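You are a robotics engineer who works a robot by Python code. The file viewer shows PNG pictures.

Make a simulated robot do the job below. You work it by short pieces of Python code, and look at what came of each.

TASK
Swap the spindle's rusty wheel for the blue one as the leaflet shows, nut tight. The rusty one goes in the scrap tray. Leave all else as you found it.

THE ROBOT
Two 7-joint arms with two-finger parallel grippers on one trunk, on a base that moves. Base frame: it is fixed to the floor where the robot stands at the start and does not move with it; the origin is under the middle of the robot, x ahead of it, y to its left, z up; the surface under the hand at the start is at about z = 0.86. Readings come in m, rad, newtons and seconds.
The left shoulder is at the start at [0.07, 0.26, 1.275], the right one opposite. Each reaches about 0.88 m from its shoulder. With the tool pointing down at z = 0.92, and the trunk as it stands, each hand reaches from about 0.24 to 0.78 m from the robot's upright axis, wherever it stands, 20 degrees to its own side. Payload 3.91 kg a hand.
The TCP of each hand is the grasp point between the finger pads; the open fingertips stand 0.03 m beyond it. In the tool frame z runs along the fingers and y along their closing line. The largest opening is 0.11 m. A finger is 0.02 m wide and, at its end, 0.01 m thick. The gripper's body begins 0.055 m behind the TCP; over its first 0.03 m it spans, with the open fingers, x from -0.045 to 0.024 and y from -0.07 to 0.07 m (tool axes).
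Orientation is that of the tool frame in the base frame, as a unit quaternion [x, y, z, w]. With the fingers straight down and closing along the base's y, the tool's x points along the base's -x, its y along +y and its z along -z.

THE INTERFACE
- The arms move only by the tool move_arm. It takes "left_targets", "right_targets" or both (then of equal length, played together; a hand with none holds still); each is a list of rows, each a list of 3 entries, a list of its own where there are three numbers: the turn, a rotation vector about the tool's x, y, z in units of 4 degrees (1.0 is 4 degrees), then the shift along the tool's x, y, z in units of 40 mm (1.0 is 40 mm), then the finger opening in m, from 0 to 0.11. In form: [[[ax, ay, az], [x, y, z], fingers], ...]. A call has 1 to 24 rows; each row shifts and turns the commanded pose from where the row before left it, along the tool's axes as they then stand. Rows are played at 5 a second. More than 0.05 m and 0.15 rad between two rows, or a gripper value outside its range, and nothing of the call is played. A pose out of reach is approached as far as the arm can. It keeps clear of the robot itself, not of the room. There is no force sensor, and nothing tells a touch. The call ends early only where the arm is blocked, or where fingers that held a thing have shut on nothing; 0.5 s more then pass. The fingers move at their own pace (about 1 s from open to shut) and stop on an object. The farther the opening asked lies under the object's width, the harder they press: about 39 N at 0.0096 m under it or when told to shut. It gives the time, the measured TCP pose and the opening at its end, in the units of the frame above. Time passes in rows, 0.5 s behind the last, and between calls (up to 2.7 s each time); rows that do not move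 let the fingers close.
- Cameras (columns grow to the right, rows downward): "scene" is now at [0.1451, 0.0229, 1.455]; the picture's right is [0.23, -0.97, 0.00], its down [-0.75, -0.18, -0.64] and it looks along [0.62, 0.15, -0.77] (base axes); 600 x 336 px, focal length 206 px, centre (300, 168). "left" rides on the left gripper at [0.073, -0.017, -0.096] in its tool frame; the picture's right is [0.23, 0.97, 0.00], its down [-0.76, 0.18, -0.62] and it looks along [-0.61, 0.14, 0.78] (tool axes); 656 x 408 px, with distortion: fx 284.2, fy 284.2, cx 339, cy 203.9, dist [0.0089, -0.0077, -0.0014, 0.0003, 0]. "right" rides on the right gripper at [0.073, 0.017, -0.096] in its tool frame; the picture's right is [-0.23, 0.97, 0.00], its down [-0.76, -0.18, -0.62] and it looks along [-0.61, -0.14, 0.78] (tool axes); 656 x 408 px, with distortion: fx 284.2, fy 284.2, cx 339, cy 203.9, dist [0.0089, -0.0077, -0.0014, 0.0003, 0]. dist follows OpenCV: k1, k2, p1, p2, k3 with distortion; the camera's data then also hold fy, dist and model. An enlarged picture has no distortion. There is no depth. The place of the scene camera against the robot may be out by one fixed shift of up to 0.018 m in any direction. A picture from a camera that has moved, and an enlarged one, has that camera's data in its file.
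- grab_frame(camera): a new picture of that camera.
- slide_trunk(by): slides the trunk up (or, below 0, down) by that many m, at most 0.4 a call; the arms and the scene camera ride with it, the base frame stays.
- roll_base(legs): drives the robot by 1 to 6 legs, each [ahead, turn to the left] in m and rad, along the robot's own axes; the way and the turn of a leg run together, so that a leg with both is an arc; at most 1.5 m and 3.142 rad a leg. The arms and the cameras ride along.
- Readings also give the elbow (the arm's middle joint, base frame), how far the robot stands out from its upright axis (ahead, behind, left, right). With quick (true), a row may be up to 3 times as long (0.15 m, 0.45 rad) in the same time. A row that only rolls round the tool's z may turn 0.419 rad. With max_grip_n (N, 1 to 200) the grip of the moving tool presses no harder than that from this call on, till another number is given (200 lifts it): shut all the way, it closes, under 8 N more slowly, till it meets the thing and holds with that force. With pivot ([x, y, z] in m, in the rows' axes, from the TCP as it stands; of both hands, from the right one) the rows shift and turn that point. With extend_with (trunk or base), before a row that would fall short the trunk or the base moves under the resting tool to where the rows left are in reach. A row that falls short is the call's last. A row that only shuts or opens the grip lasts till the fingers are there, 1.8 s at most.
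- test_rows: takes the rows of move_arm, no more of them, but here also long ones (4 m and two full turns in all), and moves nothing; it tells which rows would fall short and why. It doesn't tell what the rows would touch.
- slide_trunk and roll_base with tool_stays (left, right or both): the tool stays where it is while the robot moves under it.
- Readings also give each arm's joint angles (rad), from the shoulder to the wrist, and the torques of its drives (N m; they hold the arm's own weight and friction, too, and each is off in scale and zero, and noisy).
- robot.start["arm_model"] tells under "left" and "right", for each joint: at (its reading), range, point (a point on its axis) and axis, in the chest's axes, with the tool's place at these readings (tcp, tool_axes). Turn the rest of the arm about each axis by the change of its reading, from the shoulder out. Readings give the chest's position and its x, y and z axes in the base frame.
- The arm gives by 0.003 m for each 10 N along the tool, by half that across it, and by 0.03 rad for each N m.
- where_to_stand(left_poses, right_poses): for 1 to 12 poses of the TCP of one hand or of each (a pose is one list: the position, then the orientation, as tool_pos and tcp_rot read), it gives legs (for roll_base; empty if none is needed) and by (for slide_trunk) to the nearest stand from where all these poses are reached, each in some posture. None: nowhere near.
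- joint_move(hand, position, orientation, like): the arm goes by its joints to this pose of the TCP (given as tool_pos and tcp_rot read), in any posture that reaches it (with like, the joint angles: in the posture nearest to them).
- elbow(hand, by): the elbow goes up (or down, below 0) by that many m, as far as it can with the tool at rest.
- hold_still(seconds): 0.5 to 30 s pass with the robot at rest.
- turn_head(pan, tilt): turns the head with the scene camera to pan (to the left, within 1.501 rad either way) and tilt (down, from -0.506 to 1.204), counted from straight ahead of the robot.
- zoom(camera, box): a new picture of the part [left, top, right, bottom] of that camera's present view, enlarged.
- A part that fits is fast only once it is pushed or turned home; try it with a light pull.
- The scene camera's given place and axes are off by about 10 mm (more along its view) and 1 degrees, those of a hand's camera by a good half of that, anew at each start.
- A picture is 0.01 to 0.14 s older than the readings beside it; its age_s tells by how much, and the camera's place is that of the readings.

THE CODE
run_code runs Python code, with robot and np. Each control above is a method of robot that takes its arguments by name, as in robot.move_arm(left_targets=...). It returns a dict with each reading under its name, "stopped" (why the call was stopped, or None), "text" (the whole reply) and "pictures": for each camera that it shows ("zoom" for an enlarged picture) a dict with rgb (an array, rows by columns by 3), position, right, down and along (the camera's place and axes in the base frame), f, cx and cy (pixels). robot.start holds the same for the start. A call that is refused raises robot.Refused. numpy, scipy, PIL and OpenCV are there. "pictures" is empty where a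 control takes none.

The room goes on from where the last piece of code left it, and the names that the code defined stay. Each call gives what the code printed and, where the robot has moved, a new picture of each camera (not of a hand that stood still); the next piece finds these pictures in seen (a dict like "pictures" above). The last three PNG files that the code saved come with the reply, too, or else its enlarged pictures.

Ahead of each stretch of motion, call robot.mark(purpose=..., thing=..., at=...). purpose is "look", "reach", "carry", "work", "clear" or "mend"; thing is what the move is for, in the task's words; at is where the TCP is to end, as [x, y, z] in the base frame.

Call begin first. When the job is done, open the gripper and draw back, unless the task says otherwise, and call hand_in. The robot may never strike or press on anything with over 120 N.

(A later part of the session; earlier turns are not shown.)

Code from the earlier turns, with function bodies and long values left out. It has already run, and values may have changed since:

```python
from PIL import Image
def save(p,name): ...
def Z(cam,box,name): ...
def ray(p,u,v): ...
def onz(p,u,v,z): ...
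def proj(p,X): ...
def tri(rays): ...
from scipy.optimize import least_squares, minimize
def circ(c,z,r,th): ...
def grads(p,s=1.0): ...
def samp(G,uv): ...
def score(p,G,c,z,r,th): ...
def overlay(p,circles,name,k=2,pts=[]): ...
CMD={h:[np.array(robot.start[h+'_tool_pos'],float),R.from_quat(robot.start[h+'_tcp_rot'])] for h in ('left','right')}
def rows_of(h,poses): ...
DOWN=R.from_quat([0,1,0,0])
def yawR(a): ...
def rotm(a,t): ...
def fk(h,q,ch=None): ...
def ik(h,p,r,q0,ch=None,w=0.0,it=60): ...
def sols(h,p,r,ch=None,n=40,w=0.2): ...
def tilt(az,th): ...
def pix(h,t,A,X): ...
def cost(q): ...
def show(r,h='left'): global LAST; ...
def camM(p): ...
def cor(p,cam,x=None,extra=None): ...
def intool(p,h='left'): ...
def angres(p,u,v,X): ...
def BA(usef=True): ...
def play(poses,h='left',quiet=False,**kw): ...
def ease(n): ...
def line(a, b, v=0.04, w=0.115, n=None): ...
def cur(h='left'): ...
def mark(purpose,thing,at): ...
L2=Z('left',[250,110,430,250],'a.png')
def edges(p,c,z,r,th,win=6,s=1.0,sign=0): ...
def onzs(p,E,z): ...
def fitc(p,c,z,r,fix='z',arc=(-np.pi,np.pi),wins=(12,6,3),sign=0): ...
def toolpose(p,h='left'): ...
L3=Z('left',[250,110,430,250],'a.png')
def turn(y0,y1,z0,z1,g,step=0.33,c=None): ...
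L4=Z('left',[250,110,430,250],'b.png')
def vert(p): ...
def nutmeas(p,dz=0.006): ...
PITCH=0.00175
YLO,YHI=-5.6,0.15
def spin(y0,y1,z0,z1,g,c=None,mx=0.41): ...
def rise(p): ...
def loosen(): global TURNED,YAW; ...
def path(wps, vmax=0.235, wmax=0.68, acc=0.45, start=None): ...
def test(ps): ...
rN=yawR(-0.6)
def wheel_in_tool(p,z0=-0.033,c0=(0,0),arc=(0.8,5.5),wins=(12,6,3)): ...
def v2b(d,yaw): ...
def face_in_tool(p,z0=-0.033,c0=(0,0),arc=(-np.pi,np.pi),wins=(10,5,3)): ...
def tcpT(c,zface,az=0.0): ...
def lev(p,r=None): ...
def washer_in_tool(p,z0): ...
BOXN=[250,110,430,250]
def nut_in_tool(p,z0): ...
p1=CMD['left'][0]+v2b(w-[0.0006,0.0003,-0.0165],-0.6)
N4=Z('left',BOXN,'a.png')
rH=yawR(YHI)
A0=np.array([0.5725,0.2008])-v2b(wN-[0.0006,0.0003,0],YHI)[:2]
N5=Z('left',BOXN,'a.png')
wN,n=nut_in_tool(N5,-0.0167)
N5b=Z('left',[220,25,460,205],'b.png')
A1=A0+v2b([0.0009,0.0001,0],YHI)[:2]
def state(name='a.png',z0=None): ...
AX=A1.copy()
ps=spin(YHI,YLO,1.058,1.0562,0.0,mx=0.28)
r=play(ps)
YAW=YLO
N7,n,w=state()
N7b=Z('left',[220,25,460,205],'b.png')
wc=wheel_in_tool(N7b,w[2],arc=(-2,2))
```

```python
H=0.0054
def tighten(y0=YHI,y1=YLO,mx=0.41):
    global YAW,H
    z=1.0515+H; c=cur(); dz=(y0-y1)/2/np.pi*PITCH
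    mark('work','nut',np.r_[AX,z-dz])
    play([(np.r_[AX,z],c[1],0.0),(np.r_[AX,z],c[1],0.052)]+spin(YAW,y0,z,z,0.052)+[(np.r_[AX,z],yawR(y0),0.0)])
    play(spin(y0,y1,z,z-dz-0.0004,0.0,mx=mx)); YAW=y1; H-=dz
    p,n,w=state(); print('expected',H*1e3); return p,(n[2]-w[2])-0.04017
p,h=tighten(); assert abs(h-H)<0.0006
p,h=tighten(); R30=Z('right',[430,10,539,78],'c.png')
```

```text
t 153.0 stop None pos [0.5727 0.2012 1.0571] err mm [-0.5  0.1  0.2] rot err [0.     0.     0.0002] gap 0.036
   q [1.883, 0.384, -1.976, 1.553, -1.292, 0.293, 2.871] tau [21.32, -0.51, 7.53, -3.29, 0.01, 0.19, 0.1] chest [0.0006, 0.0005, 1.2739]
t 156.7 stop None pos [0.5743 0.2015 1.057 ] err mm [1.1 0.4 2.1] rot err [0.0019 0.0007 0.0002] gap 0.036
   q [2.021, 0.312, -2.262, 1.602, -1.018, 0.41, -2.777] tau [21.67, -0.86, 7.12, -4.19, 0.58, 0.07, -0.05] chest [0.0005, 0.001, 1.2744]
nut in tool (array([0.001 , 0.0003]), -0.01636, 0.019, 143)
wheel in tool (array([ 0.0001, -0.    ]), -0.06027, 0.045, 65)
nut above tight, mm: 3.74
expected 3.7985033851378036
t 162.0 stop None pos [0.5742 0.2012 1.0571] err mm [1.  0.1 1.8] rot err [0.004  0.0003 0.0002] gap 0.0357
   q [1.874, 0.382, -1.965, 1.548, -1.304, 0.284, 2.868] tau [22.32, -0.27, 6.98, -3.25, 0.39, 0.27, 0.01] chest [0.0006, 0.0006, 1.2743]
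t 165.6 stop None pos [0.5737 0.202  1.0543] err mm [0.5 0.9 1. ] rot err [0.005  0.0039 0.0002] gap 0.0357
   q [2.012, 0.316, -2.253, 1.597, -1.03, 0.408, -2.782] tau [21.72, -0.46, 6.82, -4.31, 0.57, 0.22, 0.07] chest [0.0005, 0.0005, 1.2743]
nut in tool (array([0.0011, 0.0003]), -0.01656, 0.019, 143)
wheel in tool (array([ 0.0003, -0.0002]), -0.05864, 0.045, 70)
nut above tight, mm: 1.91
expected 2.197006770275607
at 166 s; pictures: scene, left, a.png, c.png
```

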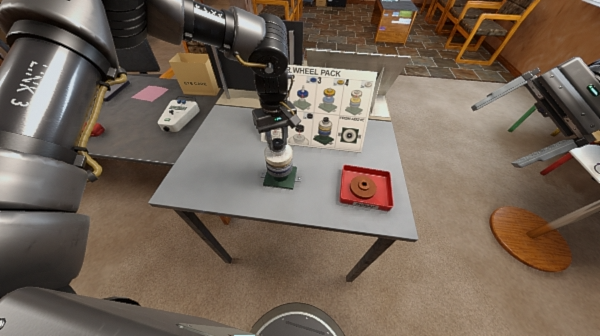

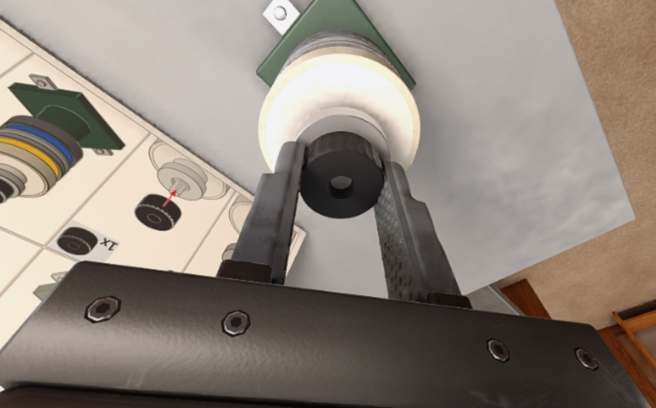

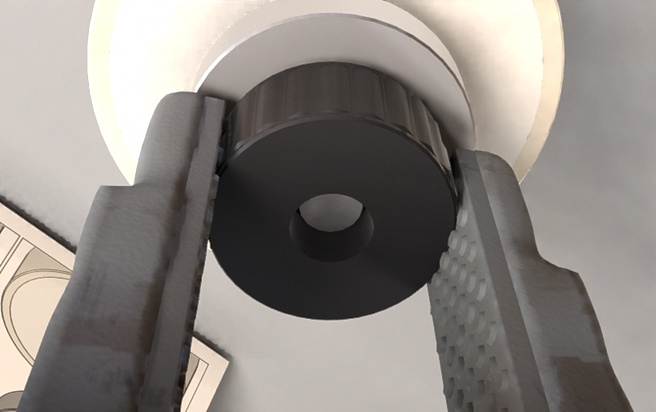

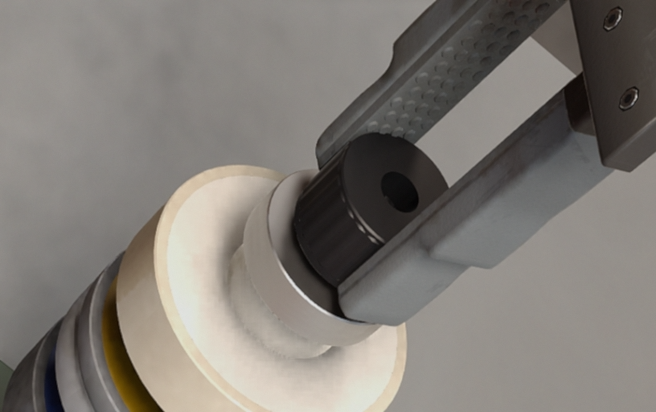

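```python
H=0.0021
p,h=tighten(); R31=Z('right',[430,10,539,78],'c.png'); nutmeas(p)
```

```text
t 170.8 stop None pos [0.574  0.2019 1.0545] err mm [0.8 0.8 0.9] rot err [ 0.0018  0.0021 -0.0018] gap 0.0357
   q [1.871, 0.384, -1.963, 1.545, -1.304, 0.286, 2.862] tau [21.27, 0.76, 7.86, -2.75, 0.13, 0.18, 0.02] chest [0.0006, 0.0003, 1.2738]
t 174.5 stop None pos [0.5741 0.2012 1.0534] err mm [0.9 0.1 1.8] rot err [ 0.0024  0.0051 -0.0043] gap 0.0357
   q [2.014, 0.312, -2.264, 1.599, -1.016, 0.41, -2.784] tau [21.94, -1.11, 6.99, -3.82, 0.56, 0.1, 0.06] chest [0.0005, 0.0009, 1.2744]
nut in tool (array([0.0008, 0.0003]), -0.01663, 0.019, 144)
wheel in tool (array([ 0.0001, -0.0001]), -0.05728, 0.045, 71)
nut above tight, mm: 0.48
expected 0.4985033851378029
nut (array([0.0009, 0.0003]), -0.01669, 0.019, 144) (array([0.    , 0.0001]), -0.0155, 0.01878, 144) hole (array([0.0003, 0.0002]), -0.0155, 0.00637, 136) 
   stud depth 0.005100000000000008 wheel (array([ 0.0001, -0.0001]), -0.05728, 0.045, 73)
at 174 s; pictures: scene, a.png, c.png
```

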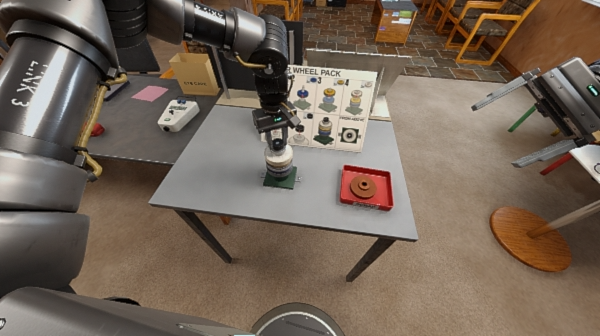

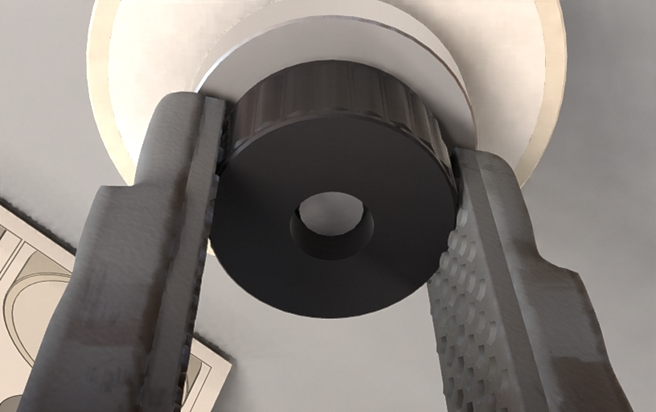

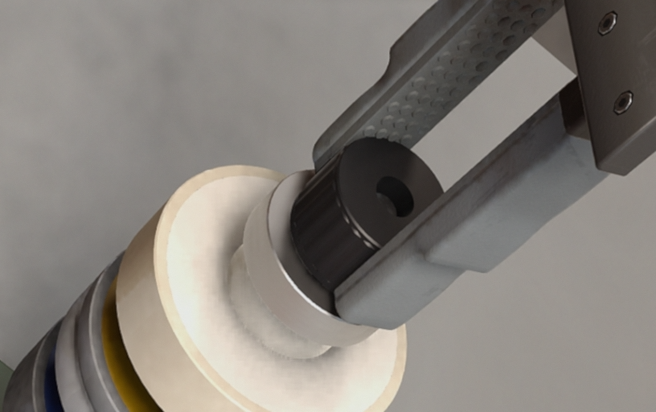

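```python
z=1.0512; c=cur(); y0=-2.0
mark('work','nut',np.r_[AX,z-0.0006])
play([(np.r_[AX,z+0.0004],c[1],0.052)]+spin(YAW,y0,z+0.0004,z,0.052)+[(np.r_[AX,z],yawR(y0),0.0)]); YAW=y0
BOXK=[288,122,397,190]
K0=Z('left',BOXK,'a.png')
ys=y0-np.cumsum([0.15,0.3,0.35,0.35,0.3,0.25,0.2,0.12,0.08])
r=play([(np.r_[AX,z+(y-y0)/2/np.pi*PITCH],yawR(y),0.0) for y in ys]); YAW=ys[-1]; print(YAW)
K1=Z('left',BOXK,'b.png'); p,n,w=state('c.png')
```

```text
t 178.4 stop None pos [0.5726 0.2018 1.0524] err mm [-0.6  0.7  1.2] rot err [-0.0017 -0.0011  0.0044] gap 0.036
   q [1.902, 0.377, -2.03, 1.564, -1.237, 0.311, 0.744] tau [21.46, -1.04, 8.08, -3.29, 0.28, 0.24, 0.02] chest [0.0005, 0.0008, 1.2735]
t 180.6 stop None pos [0.5727 0.2017 1.0519] err mm [-0.5  0.6  1.3] rot err [0.0018 0.0035 0.007 ] gap 0.036
   q [2.0, 0.321, -2.236, 1.593, -1.044, 0.396, -1.281] tau [23.32, -0.24, 7.48, -4.18, 0.73, -0.21, -0.26] chest [0.0004, 0.0001, 1.2751]
-4.1
nut in tool (array([0.0011, 0.0002]), -0.01614, 0.019, 142)
wheel in tool (array([0.0006, 0.0004]), -0.05665, 0.045, 73)
nut above tight, mm: 0.34
at 181 s; pictures: scene, left, a.png, b.png, c.png
```

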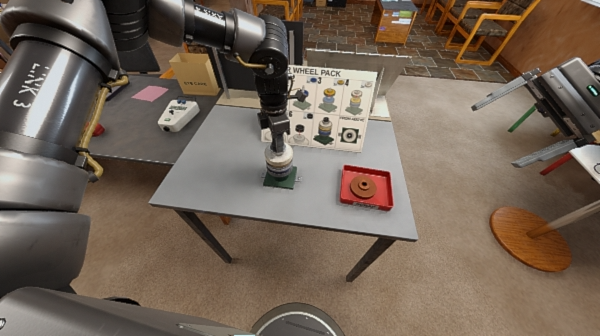

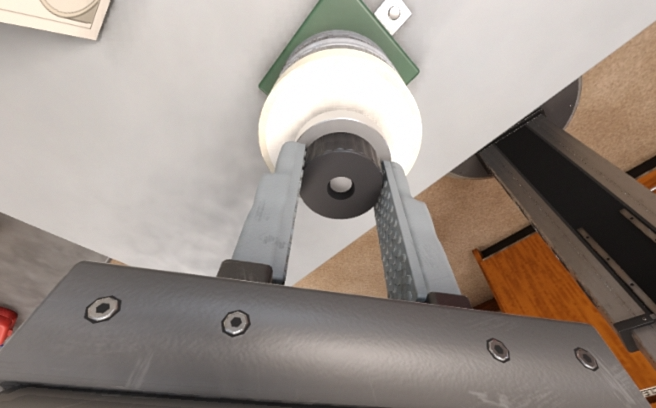

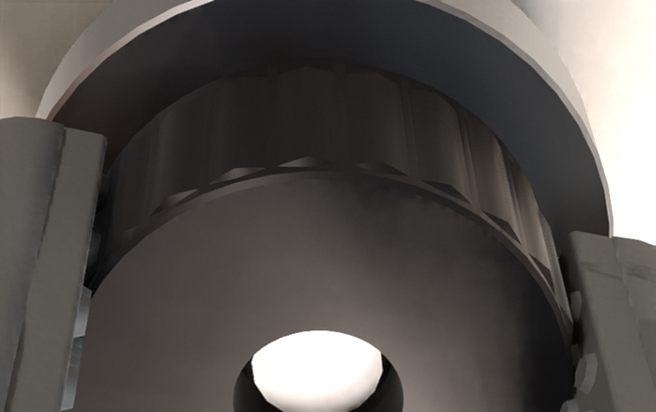

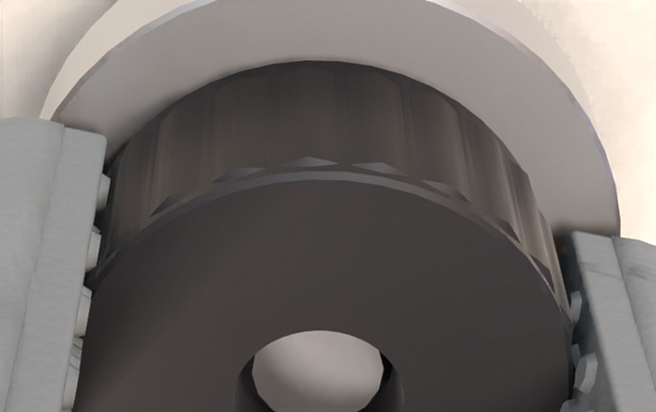

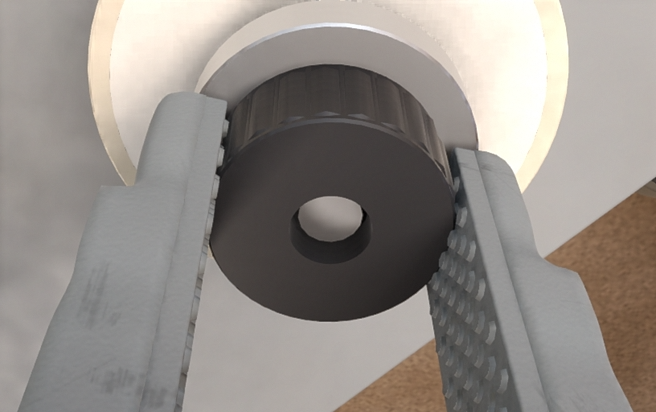

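```python
pz=CMD['left'][0].copy()
ys=YAW-np.cumsum([0.07,0.08,0.08,0.07])
r=play([(pz,yawR(y),0.0) for y in ys]); YAW=ys[-1]; print(YAW)
K2=Z('left',BOXK,'b.png'); p,n,w=state('c.png'); nutmeas(p)
```

```text
t 181.7 stop None pos [0.5735 0.2009 1.0522] err mm [ 0.3 -0.2  1.6] rot err [-0.0004  0.0028  0.0114] gap 0.0364
   q [1.993, 0.323, -2.22, 1.59, -1.059, 0.394, -1.581] tau [23.2, 0.21, 6.44, -4.22, -0.16, 0.02, -0.52] chest [0.0001, 0.001, 1.2744]
-4.3999999999999995
nut in tool (array([0.0019, 0.0001]), -0.01567, 0.019, 154)
wheel in tool (array([0.0019, 0.0002]), -0.05679, 0.045, 68)
nut above tight, mm: 0.95
nut (array([0.002 , 0.0001]), -0.01572, 0.019, 153) (array([0.0018, 0.    ]), -0.0155, 0.01896, 154) hole (array([0.0023, 0.0002]), -0.0155, 0.0063, 152) 
   stud depth 0.004500000000000007 wheel (array([0.0019, 0.0002]), -0.05682, 0.045, 69)
at 182 s; pictures: scene, left, b.png, c.png
```

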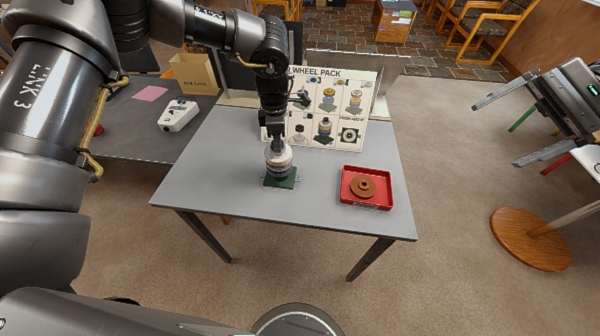

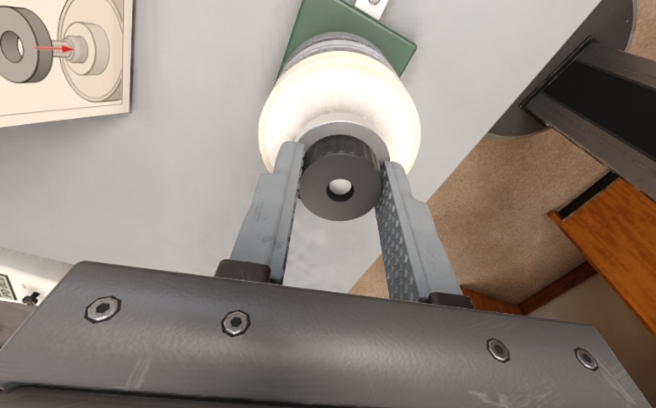

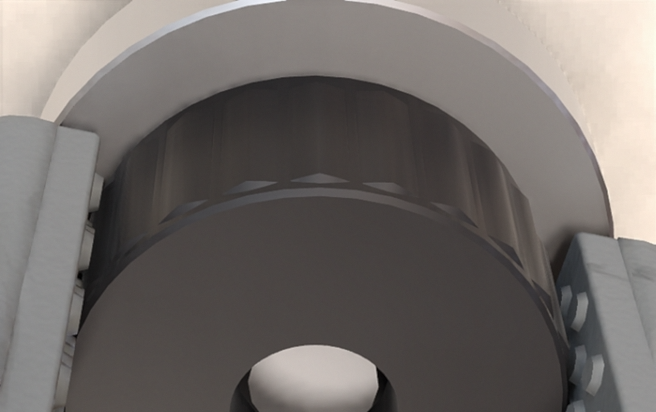

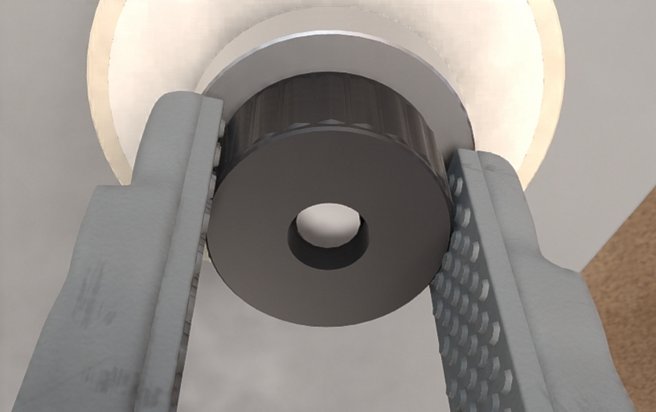

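```python
RK0=Z('right',[440,10,549,78],'a.png')
ys=YAW-np.cumsum([0.06,0.07])
r=play([(pz,yawR(y),0.0) for y in ys]); YAW=ys[-1]; print(YAW)
K3=Z('left',BOXK,'b.png'); p,n,w=state('c.png'); nutmeas(p)
RK1=Z('right',[440,10,549,78],'a.png')
def unwrap(p,cam,c,zt,a0,a1):
    q=cor(p,cam); th=np.linspace(a0,a1,900); zs=zt+np.linspace(0.001,-0.006,90)
    uv=np.array([proj(q,circ(c,z,0.019,th)) for z in zs]); im=samp(np.asarray(p['rgb']).astype(float),uv); return np.clip(im*2.2,0,255).astype(np.uint8)
rows=[]
for k in (K1,K2,K3):
    q=cor(k,'left'); h=fitc(vert(k),[0.0015,0.0002],-0.016,0.00635,arc=(-1.4,1.4),fix='n',wins=(20,8,3)); t,A=toolpose(k); X=t+A@(DOWN.as_matrix().T@np.r_[h[0],-0.016]); print(h,X)
    a=-4.35+np.pi+0.23
    rows.append(unwrap(k,'left',X[:2],X[2],a-0.8,a+0.8))
Image.fromarray(np.vstack(rows)).save('d.png')
```

```text
t 182.5 stop None pos [0.5733 0.2009 1.0523] err mm [ 0.1 -0.2  1.7] rot err [0.0026 0.0031 0.0117] gap 0.0364
   q [2.002, 0.319, -2.238, 1.593, -1.042, 0.398, -1.705] tau [23.31, 0.28, 6.62, -5.2, 0.11, -0.41, -0.34] chest [-0.0003, 0.0007, 1.2744]
-4.529999999999999
nut in tool (array([0.002 , 0.0001]), -0.01596, 0.019, 149)
wheel in tool (array([0.0017, 0.0003]), -0.05703, 0.045, 69)
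nut above tight, mm: 0.9
nut (array([0.002 , 0.0001]), -0.01596, 0.019, 150) (array([0.0017, 0.0001]), -0.0155, 0.01891, 148) hole (array([0.0021, 0.0002]), -0.0155, 0.0063, 151) 
   stud depth 0.004500000000000007 wheel (array([0.0017, 0.0003]), -0.05704, 0.045, 69)
(array([0.0014, 0.0003]), -0.016, 0.00635, 152) [0.5717 0.2023 1.0367]
(array([0.0027, 0.0003]), -0.016, 0.00635, 156) [0.5723 0.202  1.0363]
(array([0.0025, 0.0003]), -0.016, 0.00635, 154) [0.5715 0.2024 1.037 ]
at 182 s; pictures: scene, left, c.png, a.png, d.png
```

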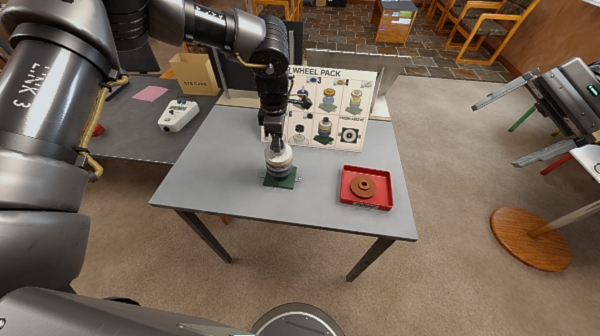

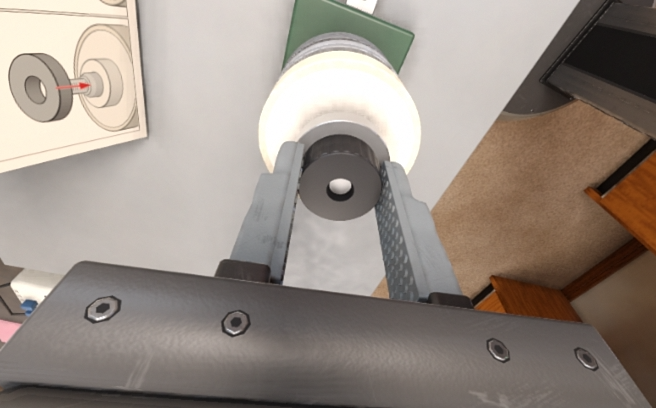

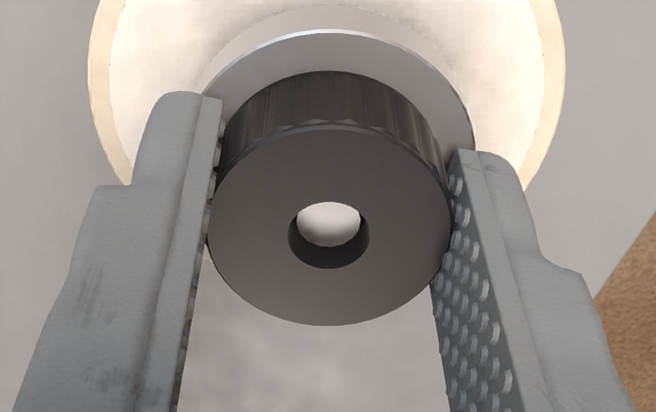

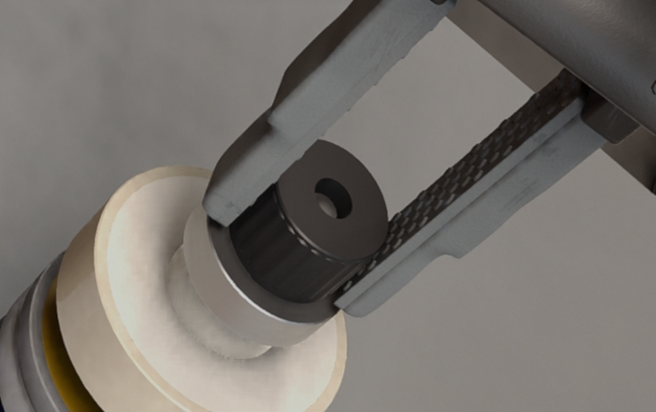

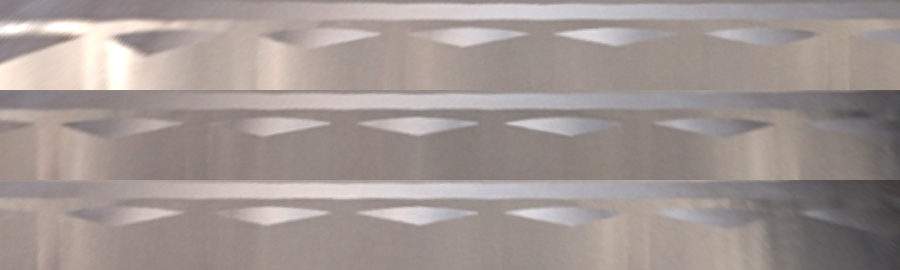

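```python
def depth(p):
    q=vert(p); n=fitc(q,[0.001,0],-0.0163,0.019,fix='r',arc=(1.7,4.6),wins=(16,6,3))
    h=fitc(q,n[0],n[1],0.00635,wins=(6,3,2)); G=grads(q,0.8); a=np.arctan2(q['position'][1]-h[0][1],q['position'][0]-h[0][0]); th=a+np.pi+np.linspace(-0.9,0.9,60)
    E=edges(q,h[0],n[1]-0.0045,0.0053,th,3,0.8)
    s=least_squares(lambda x:(np.linalg.norm(onzs(q,E,n[1]-x[0]*1e-3)[:,:2]-h[0],axis=1)-0.0053)*1e3,[4.5],loss='cauchy',f_scale=0.1)
    return round(s.x[0],3),h[2],len(E)
print('start',depth(L2),depth(L3),'now',depth(p))
rows=[]
for k in (L3,L4):
    q=vert(k); n=fitc(q,[0,0],-0.0165,0.019,fix='r',arc=(1.7,4.6)); a=np.arctan2(q['position'][1],q['position'][0])
    uv=np.array([proj(q,circ(n[0],z,0.019,a+np.linspace(-0.8,0.8,900))) for z in n[1]+np.linspace(0.001,-0.006,90)]); rows.append(np.clip(samp(np.asarray(k['rgb']).astype(float),uv)*2.5,0,255).astype(np.uint8))
Image.fromarray(np.vstack(rows)).save('d.png')
```

```text
start (np.float64(4.475), 0.00638, 60) (np.float64(4.465), 0.00642, 60) now (np.float64(4.474), 0.00633, 60)
at 182 s; pictures: d.png
```

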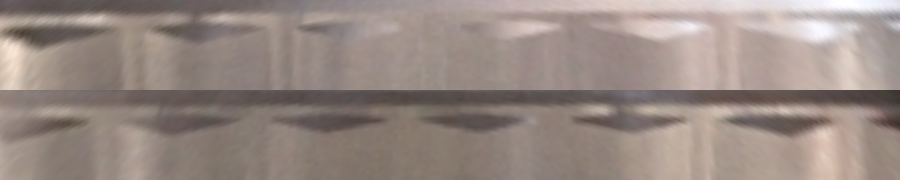

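```python
c=cur(); pe=np.array([0.53,0.33,1.14])
mark('clear','nut',pe)
ps=path([(c[0]+[0,0,0.022],c[1],0.07,0,0.1),(np.r_[AX,1.125],c[1],0.09,0.04),(pe,c[1],0.11,0)],start=(c[0],c[1],0.06))
test(ps)
r=play([(c[0],c[1],0.06)]+ps)
F1=Z('scene',[245,105,375,200],'a.png'); F2=Z('right',[410,25,540,135],'b.png'); F3=Z('scene',[140,100,430,250],'c.png')
```

```text
7 rows: every row is in reach
t 184.8 stop None pos [0.5306 0.3305 1.1406] err mm [0.6 0.5 0.6] rot err [-0.0003  0.0028 -0.0011] gap 0.1087
   q [2.258, 0.62, -2.3, 1.763, -1.187, 0.482, -1.929] tau [17.87, -4.27, 6.44, -4.73, -0.19, 0.28, 0.12] chest [0.0003, 0.0013, 1.2744]
at 185 s; pictures: scene, left, a.png, b.png, c.png
```

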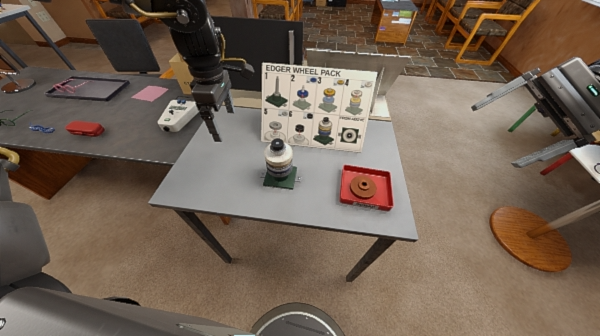

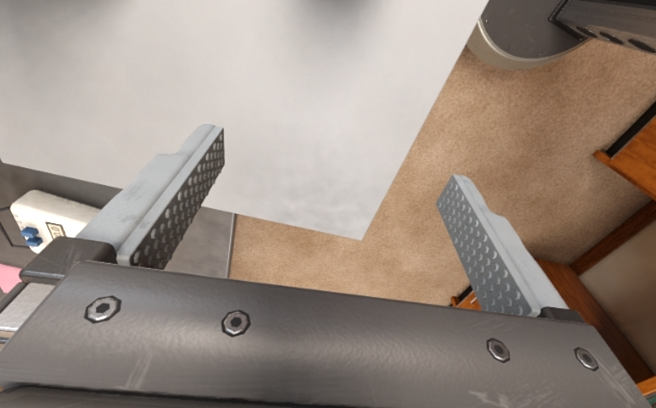

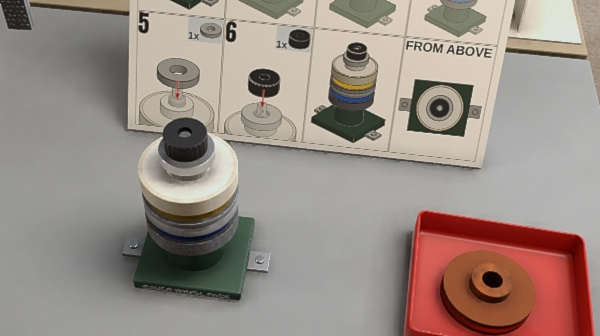

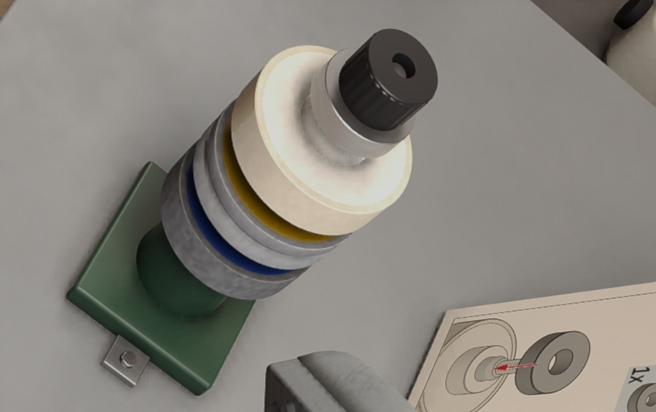

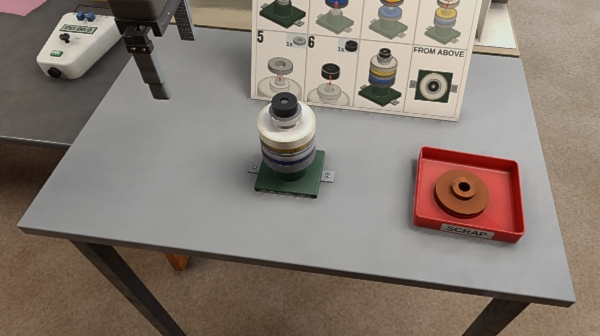

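Request:
hand_in()

```text
Handed in.
```

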